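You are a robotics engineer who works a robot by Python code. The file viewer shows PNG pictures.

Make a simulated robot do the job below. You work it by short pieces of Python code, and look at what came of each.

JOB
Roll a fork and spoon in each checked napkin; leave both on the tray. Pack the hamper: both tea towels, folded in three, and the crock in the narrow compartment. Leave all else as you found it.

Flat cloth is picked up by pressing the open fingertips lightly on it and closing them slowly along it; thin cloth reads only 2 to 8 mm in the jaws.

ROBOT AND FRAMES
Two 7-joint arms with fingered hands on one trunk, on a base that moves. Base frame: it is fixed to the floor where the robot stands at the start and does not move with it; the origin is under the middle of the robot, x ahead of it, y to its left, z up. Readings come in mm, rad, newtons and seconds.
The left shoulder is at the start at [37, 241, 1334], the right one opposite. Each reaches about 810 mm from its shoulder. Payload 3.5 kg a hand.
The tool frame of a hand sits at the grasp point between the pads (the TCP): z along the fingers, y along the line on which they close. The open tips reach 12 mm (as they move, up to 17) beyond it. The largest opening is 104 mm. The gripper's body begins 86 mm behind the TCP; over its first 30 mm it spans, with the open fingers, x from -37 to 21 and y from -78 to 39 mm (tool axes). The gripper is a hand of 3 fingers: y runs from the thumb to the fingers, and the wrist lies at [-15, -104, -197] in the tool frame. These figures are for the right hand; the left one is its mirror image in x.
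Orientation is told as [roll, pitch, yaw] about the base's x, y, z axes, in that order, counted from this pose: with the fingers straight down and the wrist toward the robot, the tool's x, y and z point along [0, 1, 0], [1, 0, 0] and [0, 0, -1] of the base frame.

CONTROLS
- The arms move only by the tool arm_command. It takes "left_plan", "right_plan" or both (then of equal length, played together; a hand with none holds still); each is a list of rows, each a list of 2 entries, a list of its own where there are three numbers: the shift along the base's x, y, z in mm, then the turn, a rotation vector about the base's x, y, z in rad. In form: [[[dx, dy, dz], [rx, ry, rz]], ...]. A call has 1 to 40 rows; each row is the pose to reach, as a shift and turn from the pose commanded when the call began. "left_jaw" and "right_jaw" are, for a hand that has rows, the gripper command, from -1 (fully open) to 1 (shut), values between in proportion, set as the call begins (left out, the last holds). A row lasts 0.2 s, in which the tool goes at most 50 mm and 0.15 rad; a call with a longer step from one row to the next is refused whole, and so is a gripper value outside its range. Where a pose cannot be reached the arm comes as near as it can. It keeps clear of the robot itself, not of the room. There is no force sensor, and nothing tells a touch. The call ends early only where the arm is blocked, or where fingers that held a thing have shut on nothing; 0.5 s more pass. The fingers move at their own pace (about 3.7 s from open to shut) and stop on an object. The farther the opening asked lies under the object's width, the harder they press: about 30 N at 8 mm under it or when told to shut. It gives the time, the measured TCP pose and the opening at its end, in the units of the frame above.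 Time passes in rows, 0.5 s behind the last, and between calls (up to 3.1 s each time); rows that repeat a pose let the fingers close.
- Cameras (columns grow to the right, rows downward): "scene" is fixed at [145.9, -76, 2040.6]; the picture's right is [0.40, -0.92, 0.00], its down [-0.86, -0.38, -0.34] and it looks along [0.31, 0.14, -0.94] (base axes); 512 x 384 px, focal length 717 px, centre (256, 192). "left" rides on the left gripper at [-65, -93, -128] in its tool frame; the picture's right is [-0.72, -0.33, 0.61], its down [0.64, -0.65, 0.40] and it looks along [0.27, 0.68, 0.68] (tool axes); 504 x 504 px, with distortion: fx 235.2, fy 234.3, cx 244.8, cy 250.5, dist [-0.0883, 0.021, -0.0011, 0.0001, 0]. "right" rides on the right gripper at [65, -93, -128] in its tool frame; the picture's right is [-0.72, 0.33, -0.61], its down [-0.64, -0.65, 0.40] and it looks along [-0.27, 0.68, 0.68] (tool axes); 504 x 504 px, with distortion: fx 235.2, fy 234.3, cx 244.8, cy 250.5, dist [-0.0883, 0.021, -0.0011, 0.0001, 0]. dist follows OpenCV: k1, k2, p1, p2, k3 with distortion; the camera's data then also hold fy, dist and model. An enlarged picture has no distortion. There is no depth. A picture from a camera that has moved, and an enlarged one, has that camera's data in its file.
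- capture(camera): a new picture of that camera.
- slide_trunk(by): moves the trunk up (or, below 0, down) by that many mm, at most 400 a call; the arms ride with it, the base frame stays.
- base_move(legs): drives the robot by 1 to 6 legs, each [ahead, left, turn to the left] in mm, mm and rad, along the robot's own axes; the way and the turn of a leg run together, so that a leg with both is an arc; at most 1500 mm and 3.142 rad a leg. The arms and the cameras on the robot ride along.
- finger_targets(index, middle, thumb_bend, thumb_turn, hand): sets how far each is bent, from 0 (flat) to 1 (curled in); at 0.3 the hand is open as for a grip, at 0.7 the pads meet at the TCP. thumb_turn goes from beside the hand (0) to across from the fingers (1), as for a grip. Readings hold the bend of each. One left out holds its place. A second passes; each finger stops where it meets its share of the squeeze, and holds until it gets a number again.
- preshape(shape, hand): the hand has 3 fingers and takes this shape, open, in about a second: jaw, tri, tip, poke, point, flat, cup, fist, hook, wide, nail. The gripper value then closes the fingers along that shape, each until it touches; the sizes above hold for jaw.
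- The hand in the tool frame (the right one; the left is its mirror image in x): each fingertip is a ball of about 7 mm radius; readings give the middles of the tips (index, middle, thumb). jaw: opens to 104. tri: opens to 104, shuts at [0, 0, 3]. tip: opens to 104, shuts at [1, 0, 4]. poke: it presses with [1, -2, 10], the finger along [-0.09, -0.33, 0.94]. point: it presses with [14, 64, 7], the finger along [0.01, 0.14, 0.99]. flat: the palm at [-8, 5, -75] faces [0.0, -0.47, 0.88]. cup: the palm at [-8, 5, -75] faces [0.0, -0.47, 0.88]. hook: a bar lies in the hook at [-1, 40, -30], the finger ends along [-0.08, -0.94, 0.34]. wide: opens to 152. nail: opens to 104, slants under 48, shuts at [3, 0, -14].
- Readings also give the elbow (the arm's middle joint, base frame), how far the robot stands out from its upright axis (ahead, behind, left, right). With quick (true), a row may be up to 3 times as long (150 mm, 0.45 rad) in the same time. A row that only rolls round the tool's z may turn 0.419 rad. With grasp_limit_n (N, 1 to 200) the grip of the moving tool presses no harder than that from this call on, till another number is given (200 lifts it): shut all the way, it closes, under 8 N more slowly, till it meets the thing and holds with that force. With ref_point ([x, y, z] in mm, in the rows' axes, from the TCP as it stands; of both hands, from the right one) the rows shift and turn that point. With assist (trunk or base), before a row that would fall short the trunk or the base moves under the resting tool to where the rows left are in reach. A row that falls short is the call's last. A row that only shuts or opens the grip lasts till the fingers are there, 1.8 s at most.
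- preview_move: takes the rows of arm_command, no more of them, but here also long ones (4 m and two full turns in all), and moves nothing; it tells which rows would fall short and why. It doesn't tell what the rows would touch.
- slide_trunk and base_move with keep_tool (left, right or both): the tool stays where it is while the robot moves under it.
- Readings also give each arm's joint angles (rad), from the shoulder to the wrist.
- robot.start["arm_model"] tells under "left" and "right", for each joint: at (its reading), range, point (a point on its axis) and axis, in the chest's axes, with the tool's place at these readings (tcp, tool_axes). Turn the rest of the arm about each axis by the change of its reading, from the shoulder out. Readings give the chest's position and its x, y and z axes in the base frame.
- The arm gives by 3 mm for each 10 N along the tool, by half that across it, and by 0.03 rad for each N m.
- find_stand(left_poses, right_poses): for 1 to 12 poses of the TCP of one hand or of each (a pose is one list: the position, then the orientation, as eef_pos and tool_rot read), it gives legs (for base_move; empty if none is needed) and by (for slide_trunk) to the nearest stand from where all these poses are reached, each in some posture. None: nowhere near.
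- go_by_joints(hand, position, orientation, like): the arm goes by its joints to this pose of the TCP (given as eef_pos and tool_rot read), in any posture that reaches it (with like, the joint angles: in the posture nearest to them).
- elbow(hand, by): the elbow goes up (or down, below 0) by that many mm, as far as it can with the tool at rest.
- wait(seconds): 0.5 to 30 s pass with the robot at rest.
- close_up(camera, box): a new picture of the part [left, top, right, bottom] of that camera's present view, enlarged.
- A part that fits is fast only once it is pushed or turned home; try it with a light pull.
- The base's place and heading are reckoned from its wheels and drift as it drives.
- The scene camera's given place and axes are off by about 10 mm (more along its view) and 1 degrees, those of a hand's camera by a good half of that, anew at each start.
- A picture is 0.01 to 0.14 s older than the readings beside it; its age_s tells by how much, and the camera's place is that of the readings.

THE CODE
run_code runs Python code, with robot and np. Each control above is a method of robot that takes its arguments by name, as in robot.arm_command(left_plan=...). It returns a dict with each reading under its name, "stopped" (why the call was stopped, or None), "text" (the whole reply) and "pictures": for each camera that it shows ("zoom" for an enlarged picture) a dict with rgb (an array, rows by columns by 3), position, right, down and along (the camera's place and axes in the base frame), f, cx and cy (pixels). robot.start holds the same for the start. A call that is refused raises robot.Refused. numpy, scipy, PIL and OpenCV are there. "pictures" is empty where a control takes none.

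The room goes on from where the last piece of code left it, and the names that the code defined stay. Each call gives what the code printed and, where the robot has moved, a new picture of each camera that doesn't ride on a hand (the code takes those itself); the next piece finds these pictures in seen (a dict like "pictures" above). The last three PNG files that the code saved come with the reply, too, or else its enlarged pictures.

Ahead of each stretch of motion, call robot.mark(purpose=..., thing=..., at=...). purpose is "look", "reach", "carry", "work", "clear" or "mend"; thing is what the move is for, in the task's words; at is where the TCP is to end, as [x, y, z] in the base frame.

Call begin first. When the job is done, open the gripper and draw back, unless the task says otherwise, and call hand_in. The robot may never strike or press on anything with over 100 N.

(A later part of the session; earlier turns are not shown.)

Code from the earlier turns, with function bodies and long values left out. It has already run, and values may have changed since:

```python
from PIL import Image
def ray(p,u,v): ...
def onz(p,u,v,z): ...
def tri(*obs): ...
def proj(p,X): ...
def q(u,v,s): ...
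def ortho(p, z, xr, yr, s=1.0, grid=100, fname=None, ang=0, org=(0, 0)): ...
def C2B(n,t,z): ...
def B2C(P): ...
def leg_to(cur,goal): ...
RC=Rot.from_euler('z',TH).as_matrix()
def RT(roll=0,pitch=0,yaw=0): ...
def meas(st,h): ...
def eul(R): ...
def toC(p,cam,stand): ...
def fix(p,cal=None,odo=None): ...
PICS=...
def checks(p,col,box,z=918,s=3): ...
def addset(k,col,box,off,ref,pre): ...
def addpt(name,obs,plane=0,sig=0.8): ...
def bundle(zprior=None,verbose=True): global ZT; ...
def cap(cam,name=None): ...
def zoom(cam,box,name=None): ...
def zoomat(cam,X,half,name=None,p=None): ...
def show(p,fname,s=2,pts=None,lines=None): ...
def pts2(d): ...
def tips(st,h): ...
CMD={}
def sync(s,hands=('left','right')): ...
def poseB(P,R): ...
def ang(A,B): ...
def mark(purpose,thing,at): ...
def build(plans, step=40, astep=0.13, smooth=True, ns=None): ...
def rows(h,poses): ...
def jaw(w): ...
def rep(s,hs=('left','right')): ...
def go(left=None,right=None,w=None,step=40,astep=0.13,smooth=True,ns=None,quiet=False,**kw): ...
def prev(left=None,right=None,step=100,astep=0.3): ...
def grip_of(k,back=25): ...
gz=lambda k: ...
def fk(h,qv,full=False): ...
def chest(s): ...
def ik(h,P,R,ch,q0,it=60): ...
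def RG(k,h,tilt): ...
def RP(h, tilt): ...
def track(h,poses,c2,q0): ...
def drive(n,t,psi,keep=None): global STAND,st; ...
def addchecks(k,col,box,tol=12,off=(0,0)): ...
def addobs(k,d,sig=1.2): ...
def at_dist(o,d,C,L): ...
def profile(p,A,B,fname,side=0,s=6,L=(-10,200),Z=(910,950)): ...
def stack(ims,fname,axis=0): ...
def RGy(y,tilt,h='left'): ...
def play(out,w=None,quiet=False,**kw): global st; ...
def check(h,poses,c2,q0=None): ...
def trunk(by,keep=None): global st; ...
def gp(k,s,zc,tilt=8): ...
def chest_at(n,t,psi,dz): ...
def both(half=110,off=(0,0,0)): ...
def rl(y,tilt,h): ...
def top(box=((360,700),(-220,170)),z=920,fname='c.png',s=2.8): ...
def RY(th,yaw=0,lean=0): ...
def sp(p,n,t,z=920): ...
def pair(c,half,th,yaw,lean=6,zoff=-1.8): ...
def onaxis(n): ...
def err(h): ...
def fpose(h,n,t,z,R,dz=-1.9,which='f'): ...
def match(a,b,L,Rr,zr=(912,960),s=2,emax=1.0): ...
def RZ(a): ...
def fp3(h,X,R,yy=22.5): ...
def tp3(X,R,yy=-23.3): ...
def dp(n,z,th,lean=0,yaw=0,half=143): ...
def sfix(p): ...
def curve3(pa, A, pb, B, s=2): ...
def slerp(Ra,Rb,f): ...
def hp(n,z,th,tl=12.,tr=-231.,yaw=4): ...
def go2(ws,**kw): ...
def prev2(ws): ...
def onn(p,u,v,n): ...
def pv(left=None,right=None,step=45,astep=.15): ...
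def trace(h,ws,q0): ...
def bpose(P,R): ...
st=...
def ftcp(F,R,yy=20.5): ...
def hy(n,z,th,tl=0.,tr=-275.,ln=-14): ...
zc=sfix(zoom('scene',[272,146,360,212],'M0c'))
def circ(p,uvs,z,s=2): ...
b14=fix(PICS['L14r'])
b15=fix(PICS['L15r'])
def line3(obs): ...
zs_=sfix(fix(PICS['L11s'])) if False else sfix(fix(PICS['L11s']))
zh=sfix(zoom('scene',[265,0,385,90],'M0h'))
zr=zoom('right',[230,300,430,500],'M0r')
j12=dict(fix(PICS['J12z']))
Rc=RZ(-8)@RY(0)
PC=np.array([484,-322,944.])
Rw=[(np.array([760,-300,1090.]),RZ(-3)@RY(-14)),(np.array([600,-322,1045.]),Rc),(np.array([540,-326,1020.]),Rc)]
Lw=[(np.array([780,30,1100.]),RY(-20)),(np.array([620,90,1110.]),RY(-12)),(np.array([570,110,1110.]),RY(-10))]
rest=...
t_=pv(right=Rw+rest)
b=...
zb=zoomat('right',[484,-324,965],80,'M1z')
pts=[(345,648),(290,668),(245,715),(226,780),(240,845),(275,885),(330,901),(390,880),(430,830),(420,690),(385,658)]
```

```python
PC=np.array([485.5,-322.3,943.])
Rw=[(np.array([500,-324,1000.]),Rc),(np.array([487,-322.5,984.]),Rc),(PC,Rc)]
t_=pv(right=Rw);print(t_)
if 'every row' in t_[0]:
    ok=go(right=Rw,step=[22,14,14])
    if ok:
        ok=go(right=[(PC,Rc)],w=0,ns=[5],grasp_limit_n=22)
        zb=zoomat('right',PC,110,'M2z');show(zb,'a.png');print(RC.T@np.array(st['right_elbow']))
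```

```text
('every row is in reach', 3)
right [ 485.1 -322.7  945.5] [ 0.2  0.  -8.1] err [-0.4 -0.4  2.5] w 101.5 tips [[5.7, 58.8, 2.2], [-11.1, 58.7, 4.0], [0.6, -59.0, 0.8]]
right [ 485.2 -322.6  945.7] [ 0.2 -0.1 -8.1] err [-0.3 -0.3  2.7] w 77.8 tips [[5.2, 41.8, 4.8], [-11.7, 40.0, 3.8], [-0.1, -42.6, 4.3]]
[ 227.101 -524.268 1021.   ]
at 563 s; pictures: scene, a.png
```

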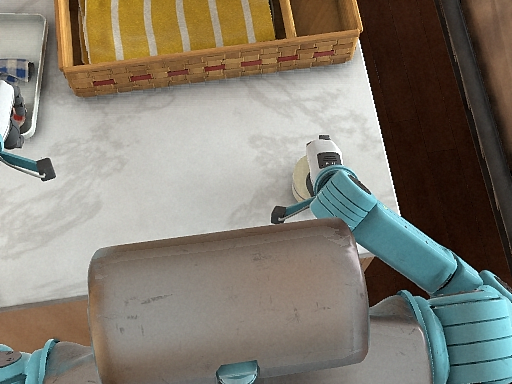

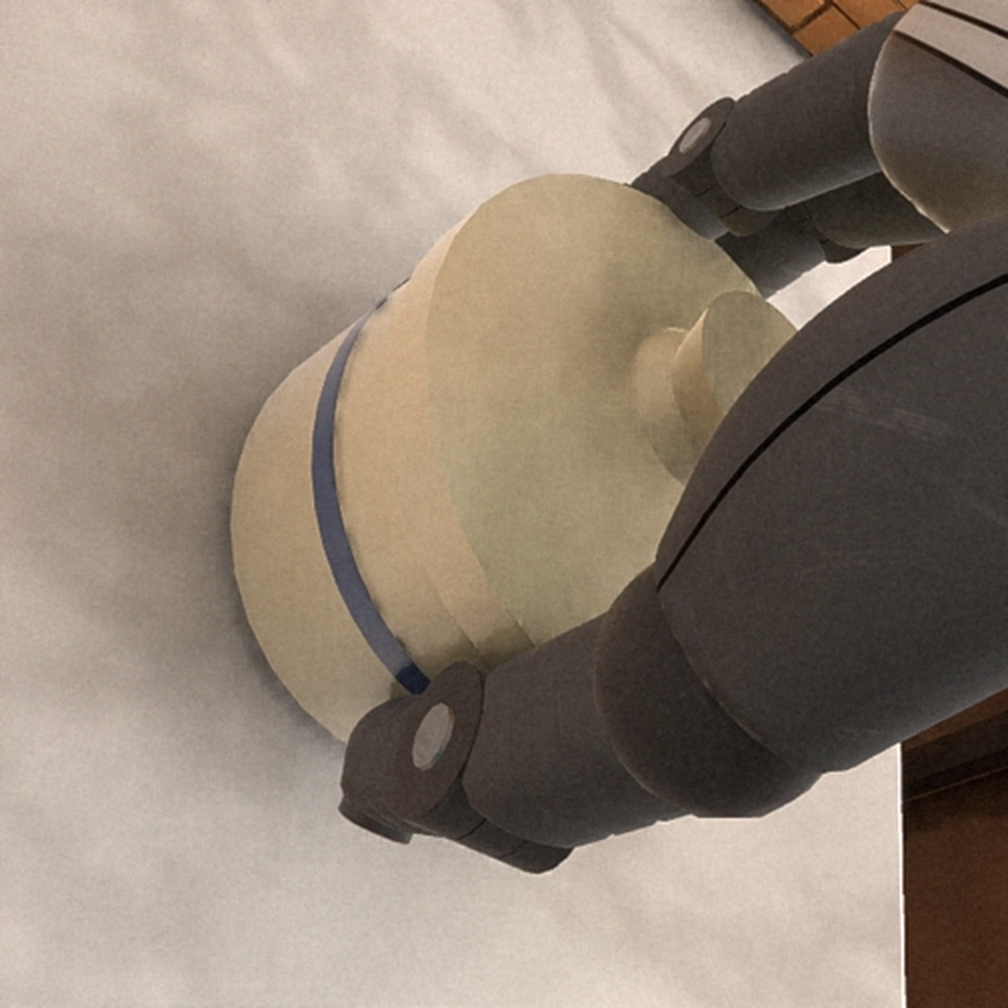

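```python
Rw=[(PC+[3,0,22],Rc),(np.array([545,-337,1025.]),Rc),(np.array([630,-362,1076.]),RZ(-3)@RY(0)),(np.array([785,-380,1074.]),RY(0)),(np.array([808,-380,1052.]),RY(0))]
t_=pv(right=Rw);print(t_)
if 'every row' in t_[0]:
    mark('carry','crock into the narrow compartment',[808,-380,950])
    ok=go(right=Rw,step=[11,25,30,32,16])
    b=cap('right','M3r');show(b,'a.png')
    P,R=meas(st,'right');zb=zoomat('right',P+[0,0,-50],120,'M3z');show(zb,'b.png')
```

```text
('every row is in reach', 11)
right [ 808.  -380.1 1054. ] [ 0.2 -0.3 -0.3] err [-0.  -0.1  2. ] w 78.0 tips [[5.2, 41.8, 4.8], [-11.6, 41.1, 3.3], [-0.1, -42.6, 4.3]]
at 567 s; pictures: scene, a.png, b.png
```

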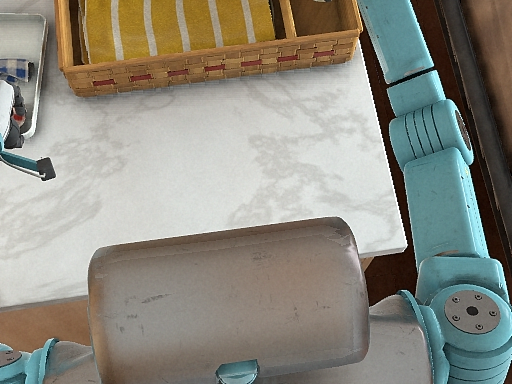

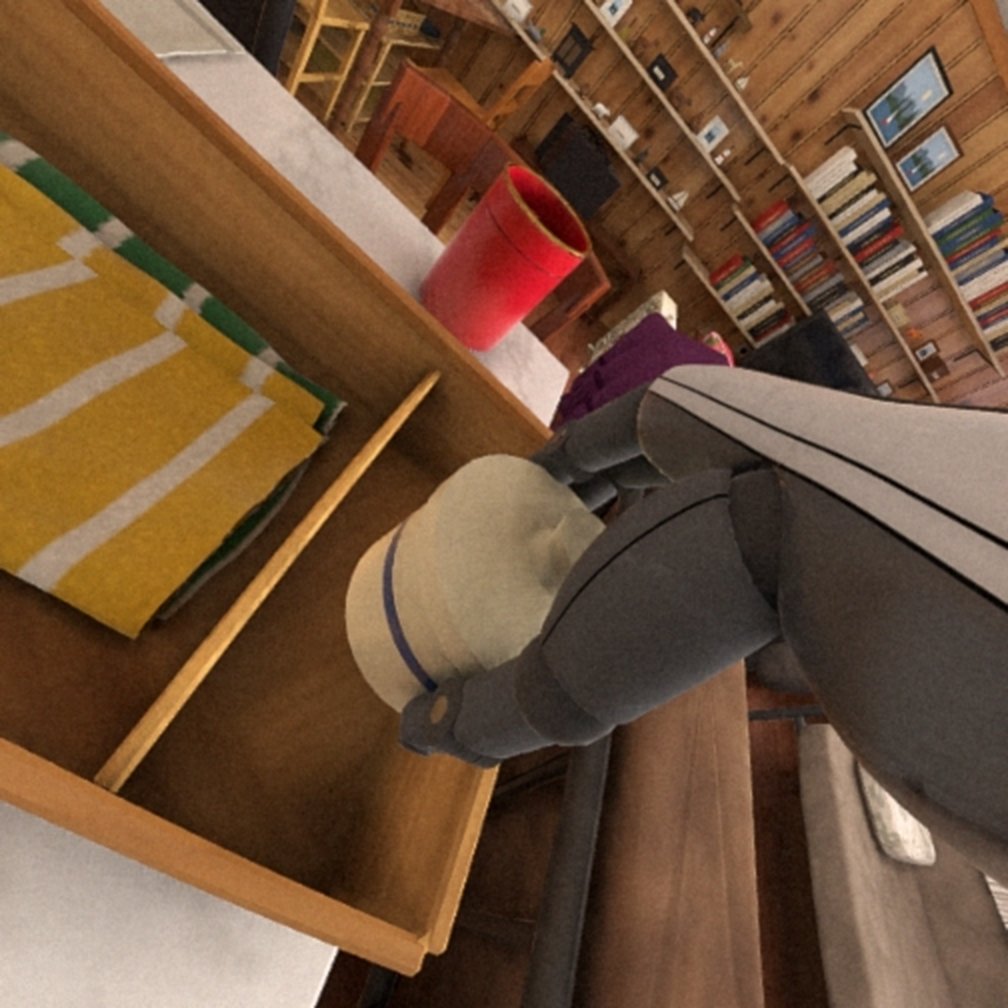

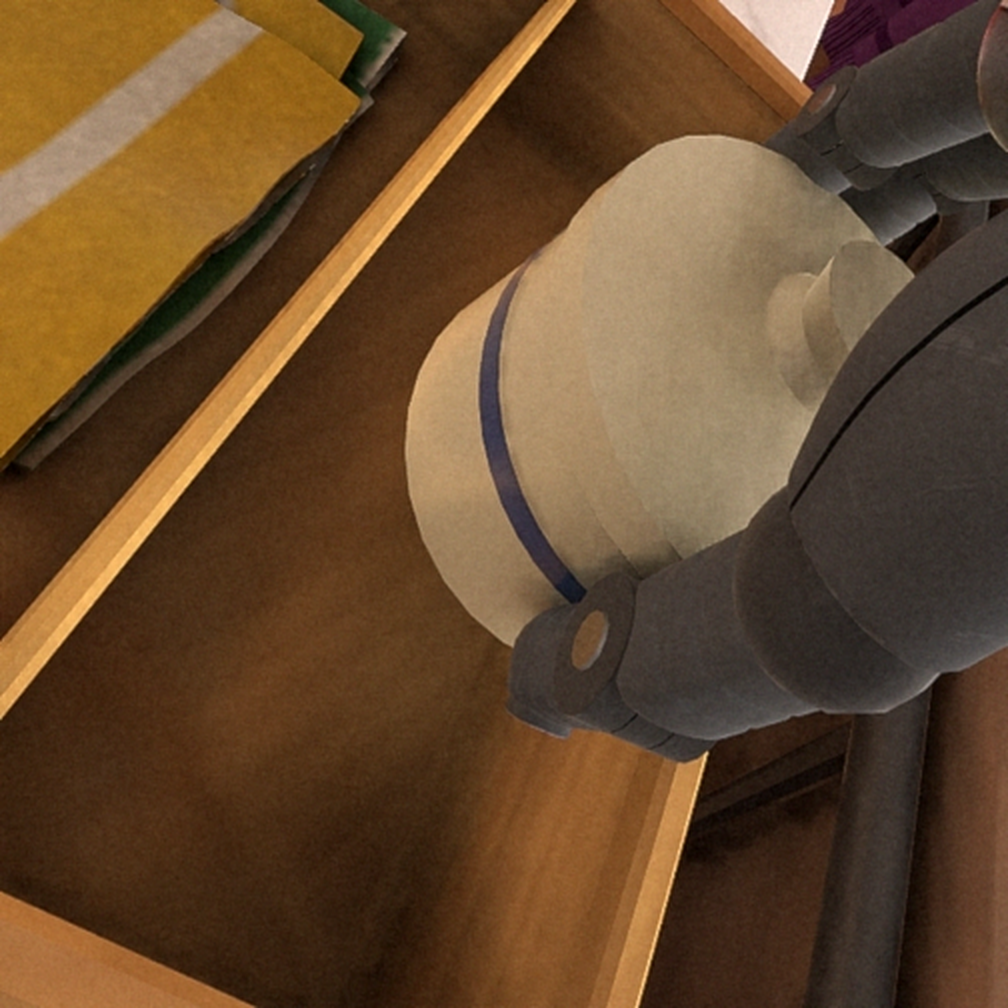

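```python
P,R=meas(st,'right')
print('divider',[onz(zb,*q(*uv,2),991).round(1) for uv in [(0,718),(250,410),(500,100)]])
print('wall',[onz(zb,*q(*uv,2),1013).round(1) for uv in [(676,765),(606,1000)]],[onz(b,*q(*uv,2),1013).round(1) for uv in [(425,938)]])
print('front rim',[onz(b,*q(*uv,2),1015).round(1) for uv in [(120,795),(300,880)]])
print('lid',circ(zb,[(700,135),(640,160),(595,215),(582,300),(600,410),(650,520),(770,150),(840,195)],P[2]+24.3),P)
```

```text
divider [array([ 734.7, -328.2,  991. ]), array([ 792.8, -328. ,  991. ]), array([ 900.2, -327.3,  991. ])]
wall [array([ 774. , -431.5, 1013. ]), array([ 737.2, -431.7, 1013. ])] [array([ 719.4, -429.8, 1013. ])]
front rim [array([ 718.6, -328.3, 1015. ]), array([ 719.6, -382. , 1015. ])]
lid (array([ 814.7, -385.7]), 41.5) [ 807.953 -380.057 1054.   ]
at 567 s; pictures: none, as the robot has not moved
```

```python
Rw=[(np.array([808,-378.5,1010.]),RY(0)),(np.array([808,-378.5,966.]),RY(0)),(np.array([808,-378.5,953.]),RY(0))]
ok=go(right=Rw,step=[16,16,5])
e1=meas(st,'right')[0][2]-CMD['right'][0][2]
if ok and e1<3.0:
    ok=go(right=[(np.array([808,-378.5,949.]),RY(0))],ns=[2])
P,R=meas(st,'right');zb=zoomat('right',P+[0,0,-10],120,'M4z');show(zb,'b.png')
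```

```text
right [ 808.4 -379.6  955.1] [ 0.1 -0.4 -0.3] err [ 0.4 -1.1  2.1] w 78.0 tips [[5.2, 41.8, 4.8], [-11.6, 41.1, 3.3], [-0.1, -42.6, 4.3]]
right [ 808.6 -378.8  951.3] [ 0.1 -0.4 -0.3] err [ 0.6 -0.3  2.3] w 77.8 tips [[5.2, 41.8, 4.8], [-11.6, 41.1, 3.3], [0.4, -42.7, 3.8]]
at 570 s; pictures: scene, b.png
```

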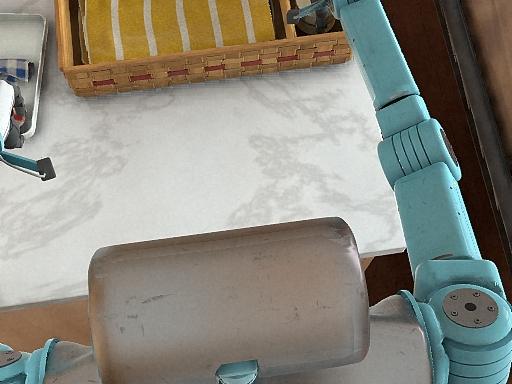

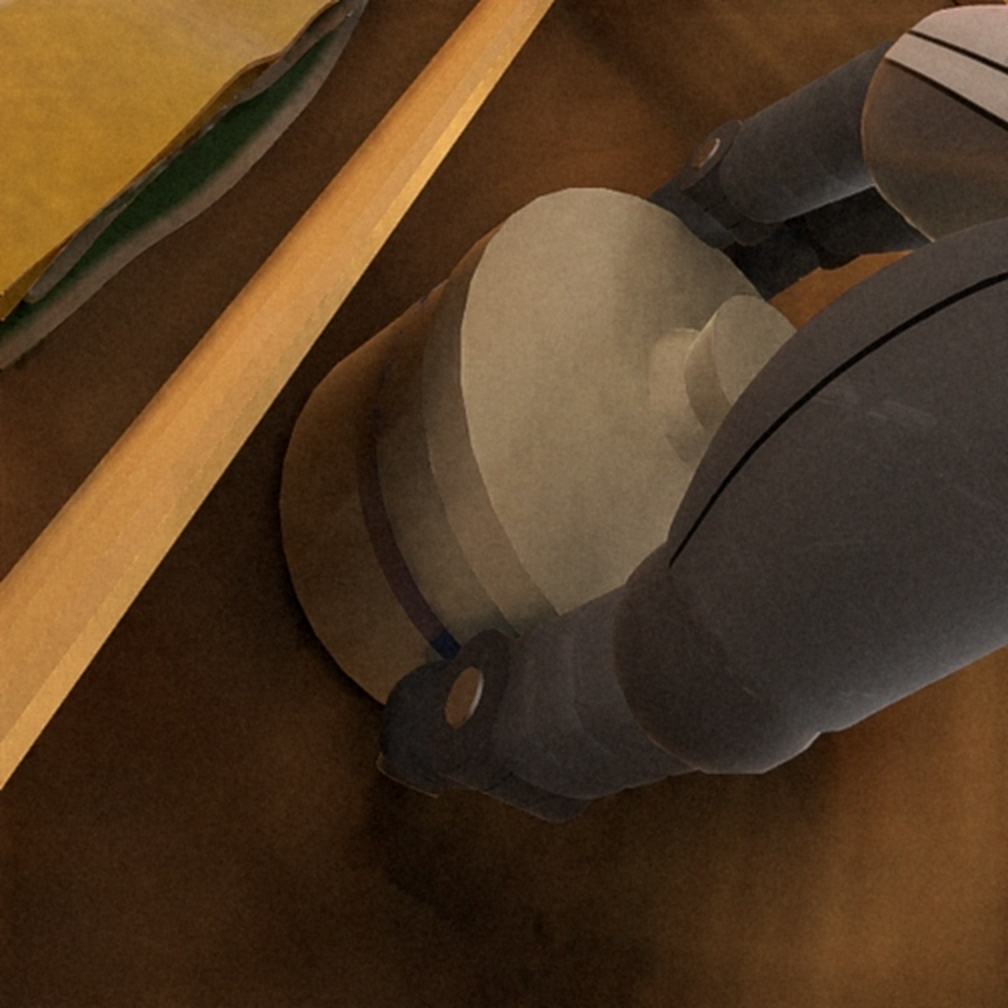

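```python
ok=go(right=[(np.array([808,-378.5,946.5]),RY(0))],ns=[2])
```

```text
right [ 808.1 -378.2  951. ] [ 0.1 -0.2 -0.3] err [0.1 0.3 4.5] w 77.8 tips [[5.0, 42.6, 4.9], [-11.6, 40.3, 4.0], [0.4, -42.7, 3.8]]
at 571 s; pictures: scene
```

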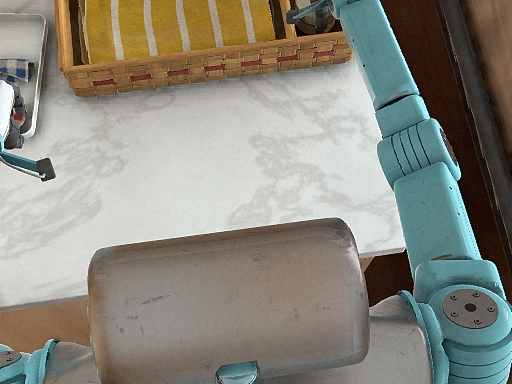

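```python
mark('clear','crock',[620,-330,1120])
Rw=[(np.array([808,-378.5,949.]),RY(0)),(np.array([808,-378.5,1010.]),RY(0)),(np.array([800,-378,1075.]),RY(0))]
ok=go(right=Rw,w=100,ns=[4,0,0],step=[5,18,28],smooth=False)
b=cap('right','M5r');show(b,'a.png');zb=zoomat('right',[810,-380,950],100,'M5z');show(zb,'b.png')
a=cap('left','M5l');show(a,'c.png')
```

```text
right [ 800.  -378.6 1078.2] [ 0.2  0.  -0.3] err [-0.  -0.6  3.2] w 97.5 tips [[6.3, 57.2, 3.3], [-12.2, 57.5, 3.5], [-0.5, -58.5, 2.1]]
at 575 s; pictures: scene, a.png, b.png, c.png
```

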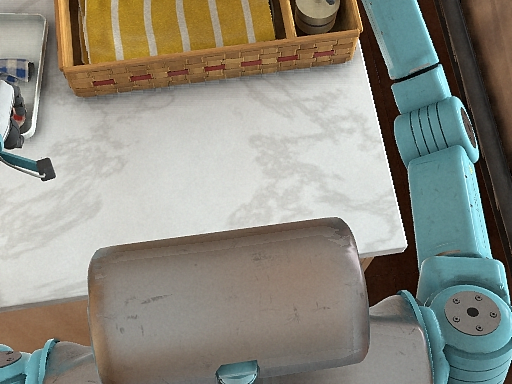

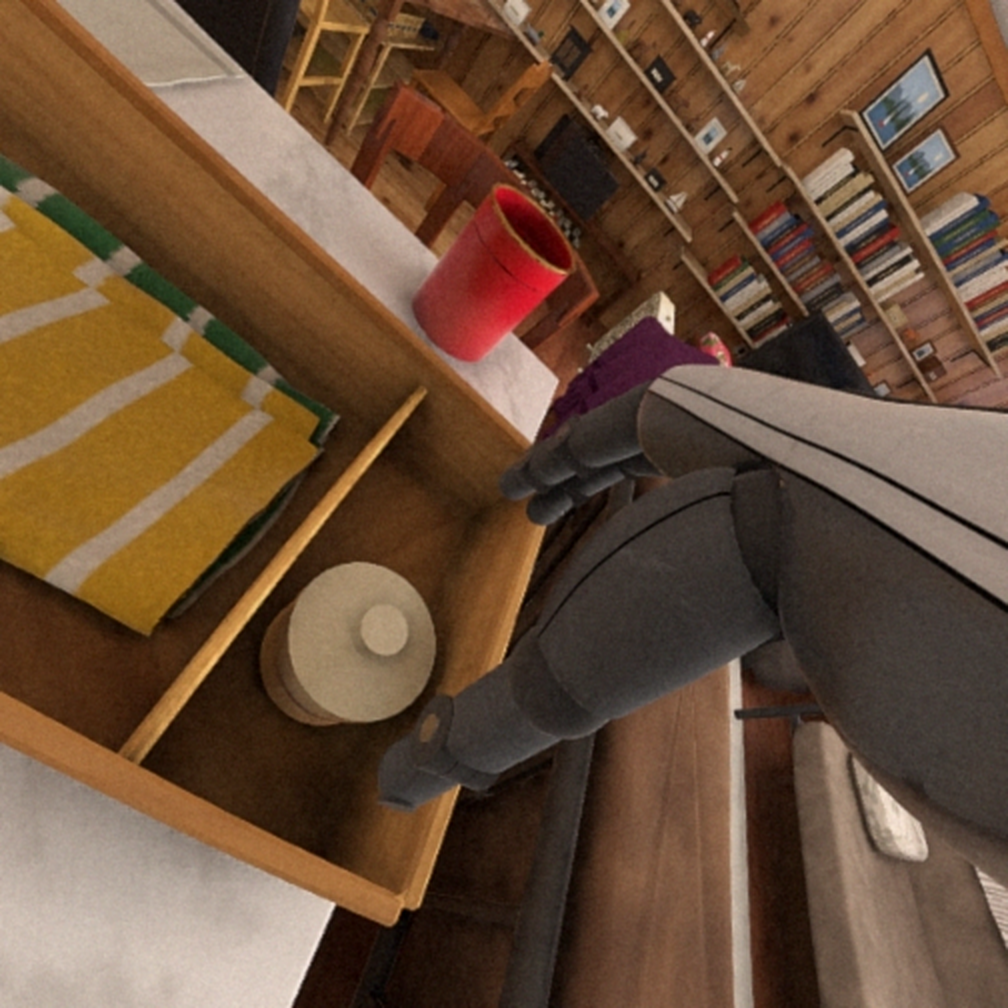

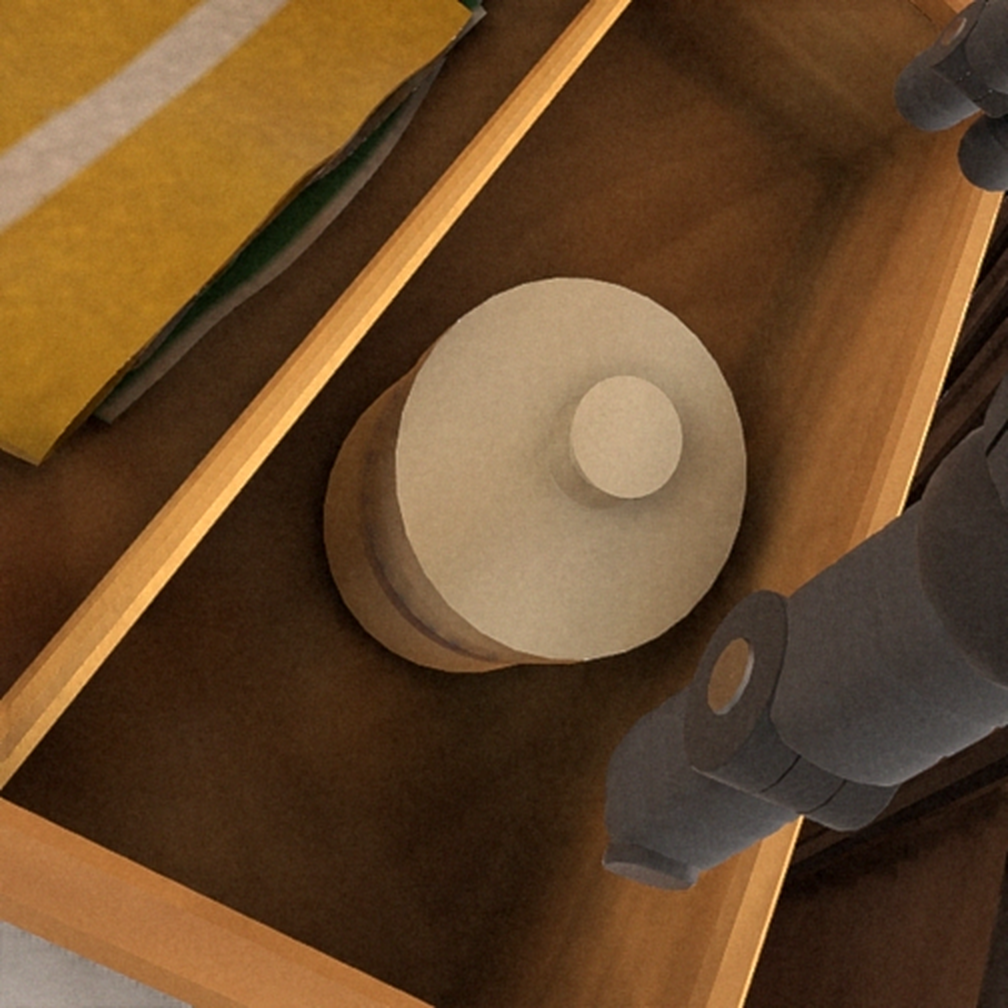

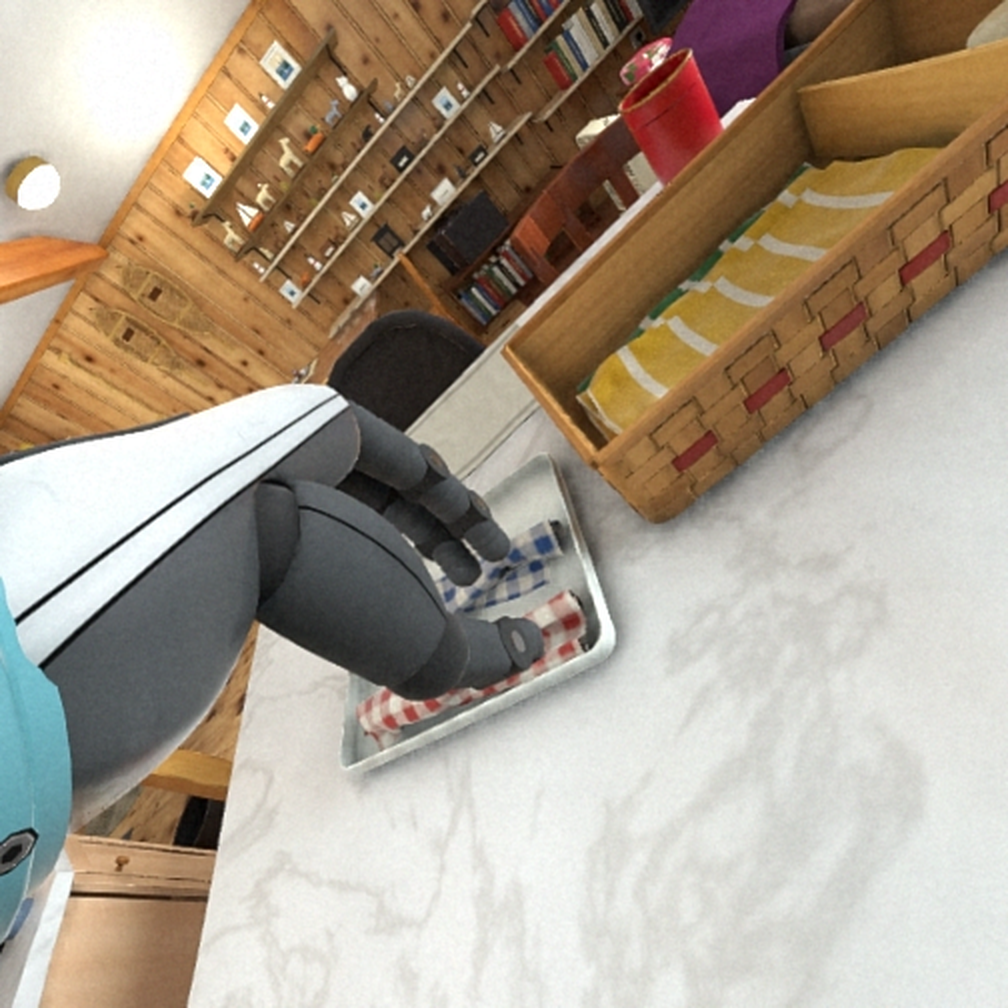

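```python
Rw=[(np.array([700,-360,1105.]),RY(-8)),(np.array([590,-320,1120.]),RY(-15))]
Lw=[(np.array([565,85,1125.]),RZ(5)@RY(-12)),(np.array([560,50,1140.]),RZ(12)@RY(-15))]
t_=pv(left=Lw,right=Rw);print(t_)
if 'every row' in t_[0]:
    mark('clear','crock',Rw[-1][0])
    ok=go(left=Lw,right=Rw,w=104,step=35)
zs=zoom('scene',[0,0,400,300],'N0s');show(zs,'a.png')
a=cap('left','N0l');zl=zoomat('left',[740,300,930],110,'N0z');show(zl,'b.png')
Image.fromarray(robot.start['pictures']['scene']['rgb']).resize((1024,768),Image.LANCZOS).save('c.png')
```

```text
('every row is in reach', 6)
left [ 560.5   50.7 1142. ] [  0.2 -15.3  12. ] err [0.5 0.7 2. ] w 97.5 tips [[-5.7, 56.7, 2.8], [10.8, 57.8, 4.1], [-0.3, -59.9, 1.9]]
right [ 590.  -320.6 1122.3] [  0.1 -15.   -0.4] err [-0.  -0.6  2.3] w 101.2 tips [[5.7, 58.1, 3.1], [-10.9, 59.3, 4.4], [0.0, -58.7, 1.9]]
at 578 s; pictures: scene, a.png, b.png, c.png
```

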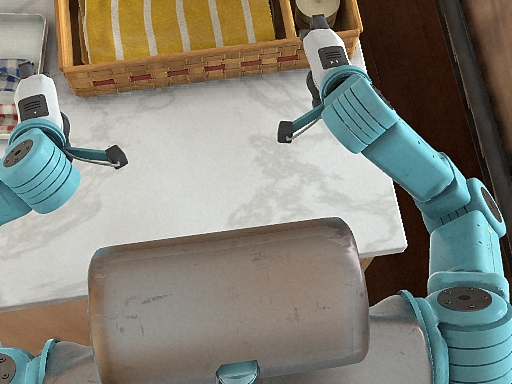

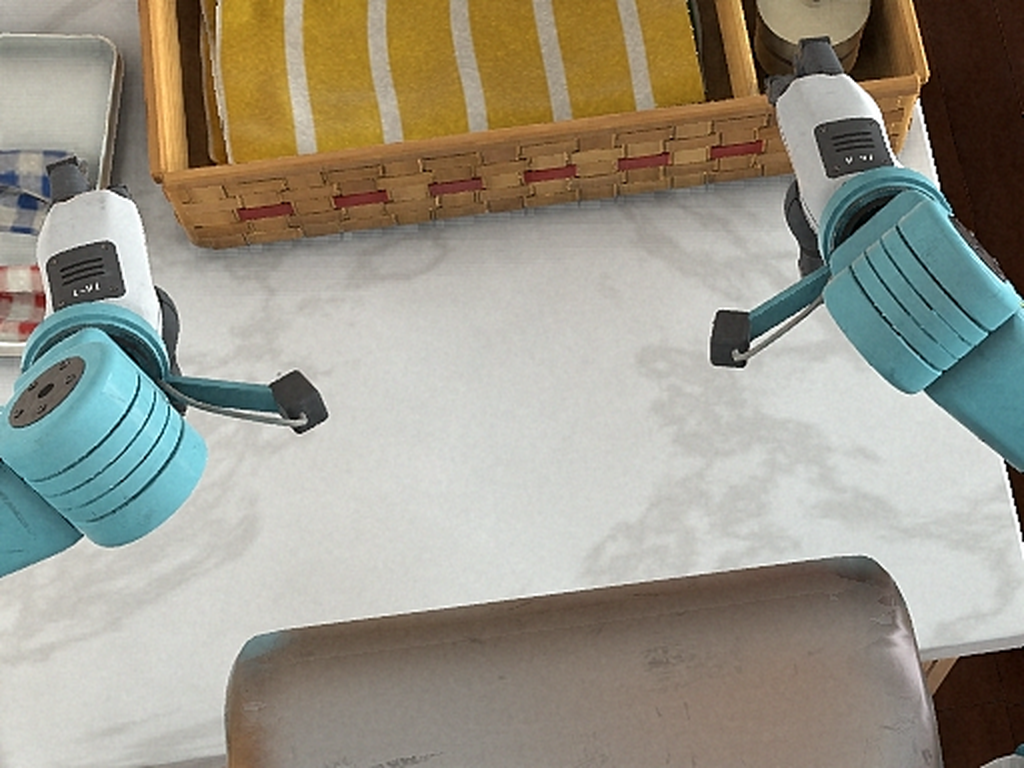

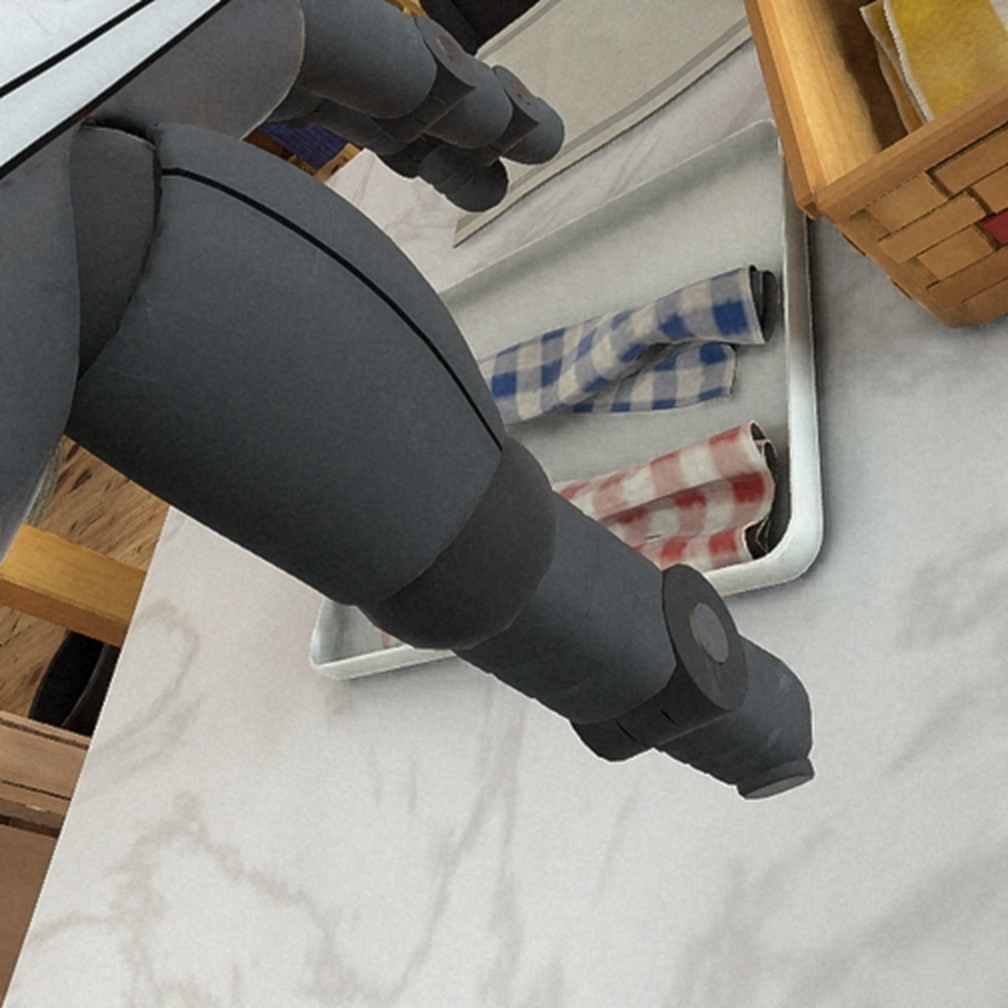

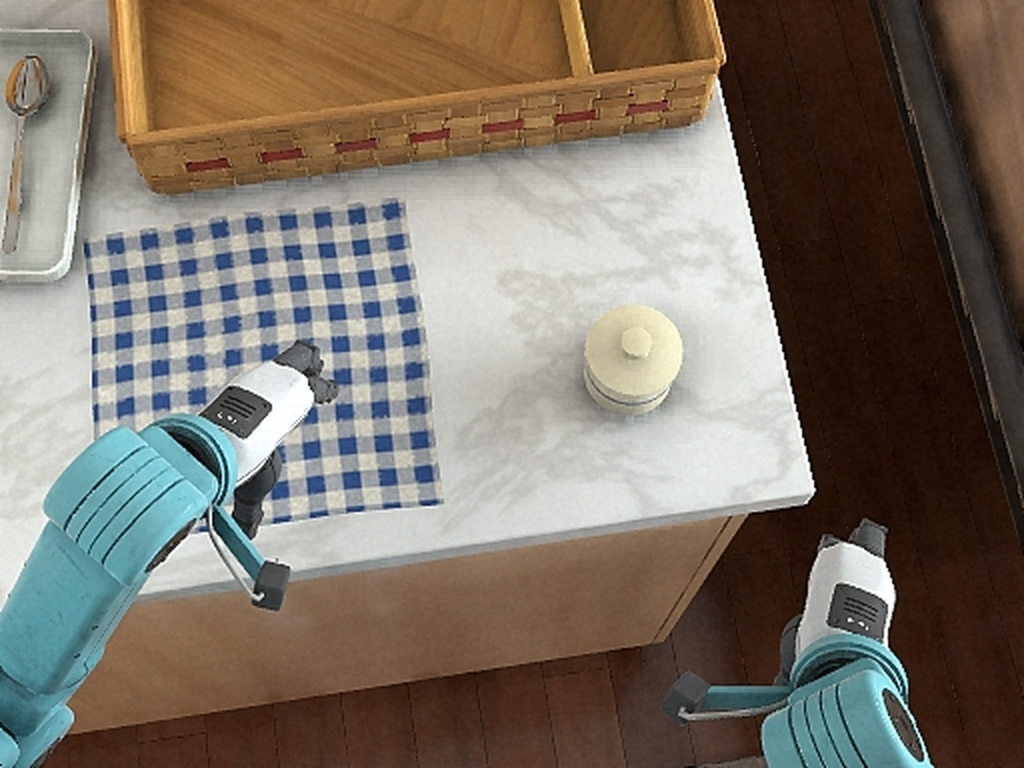

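Request:
hand_in()

```text
Handed in.
```

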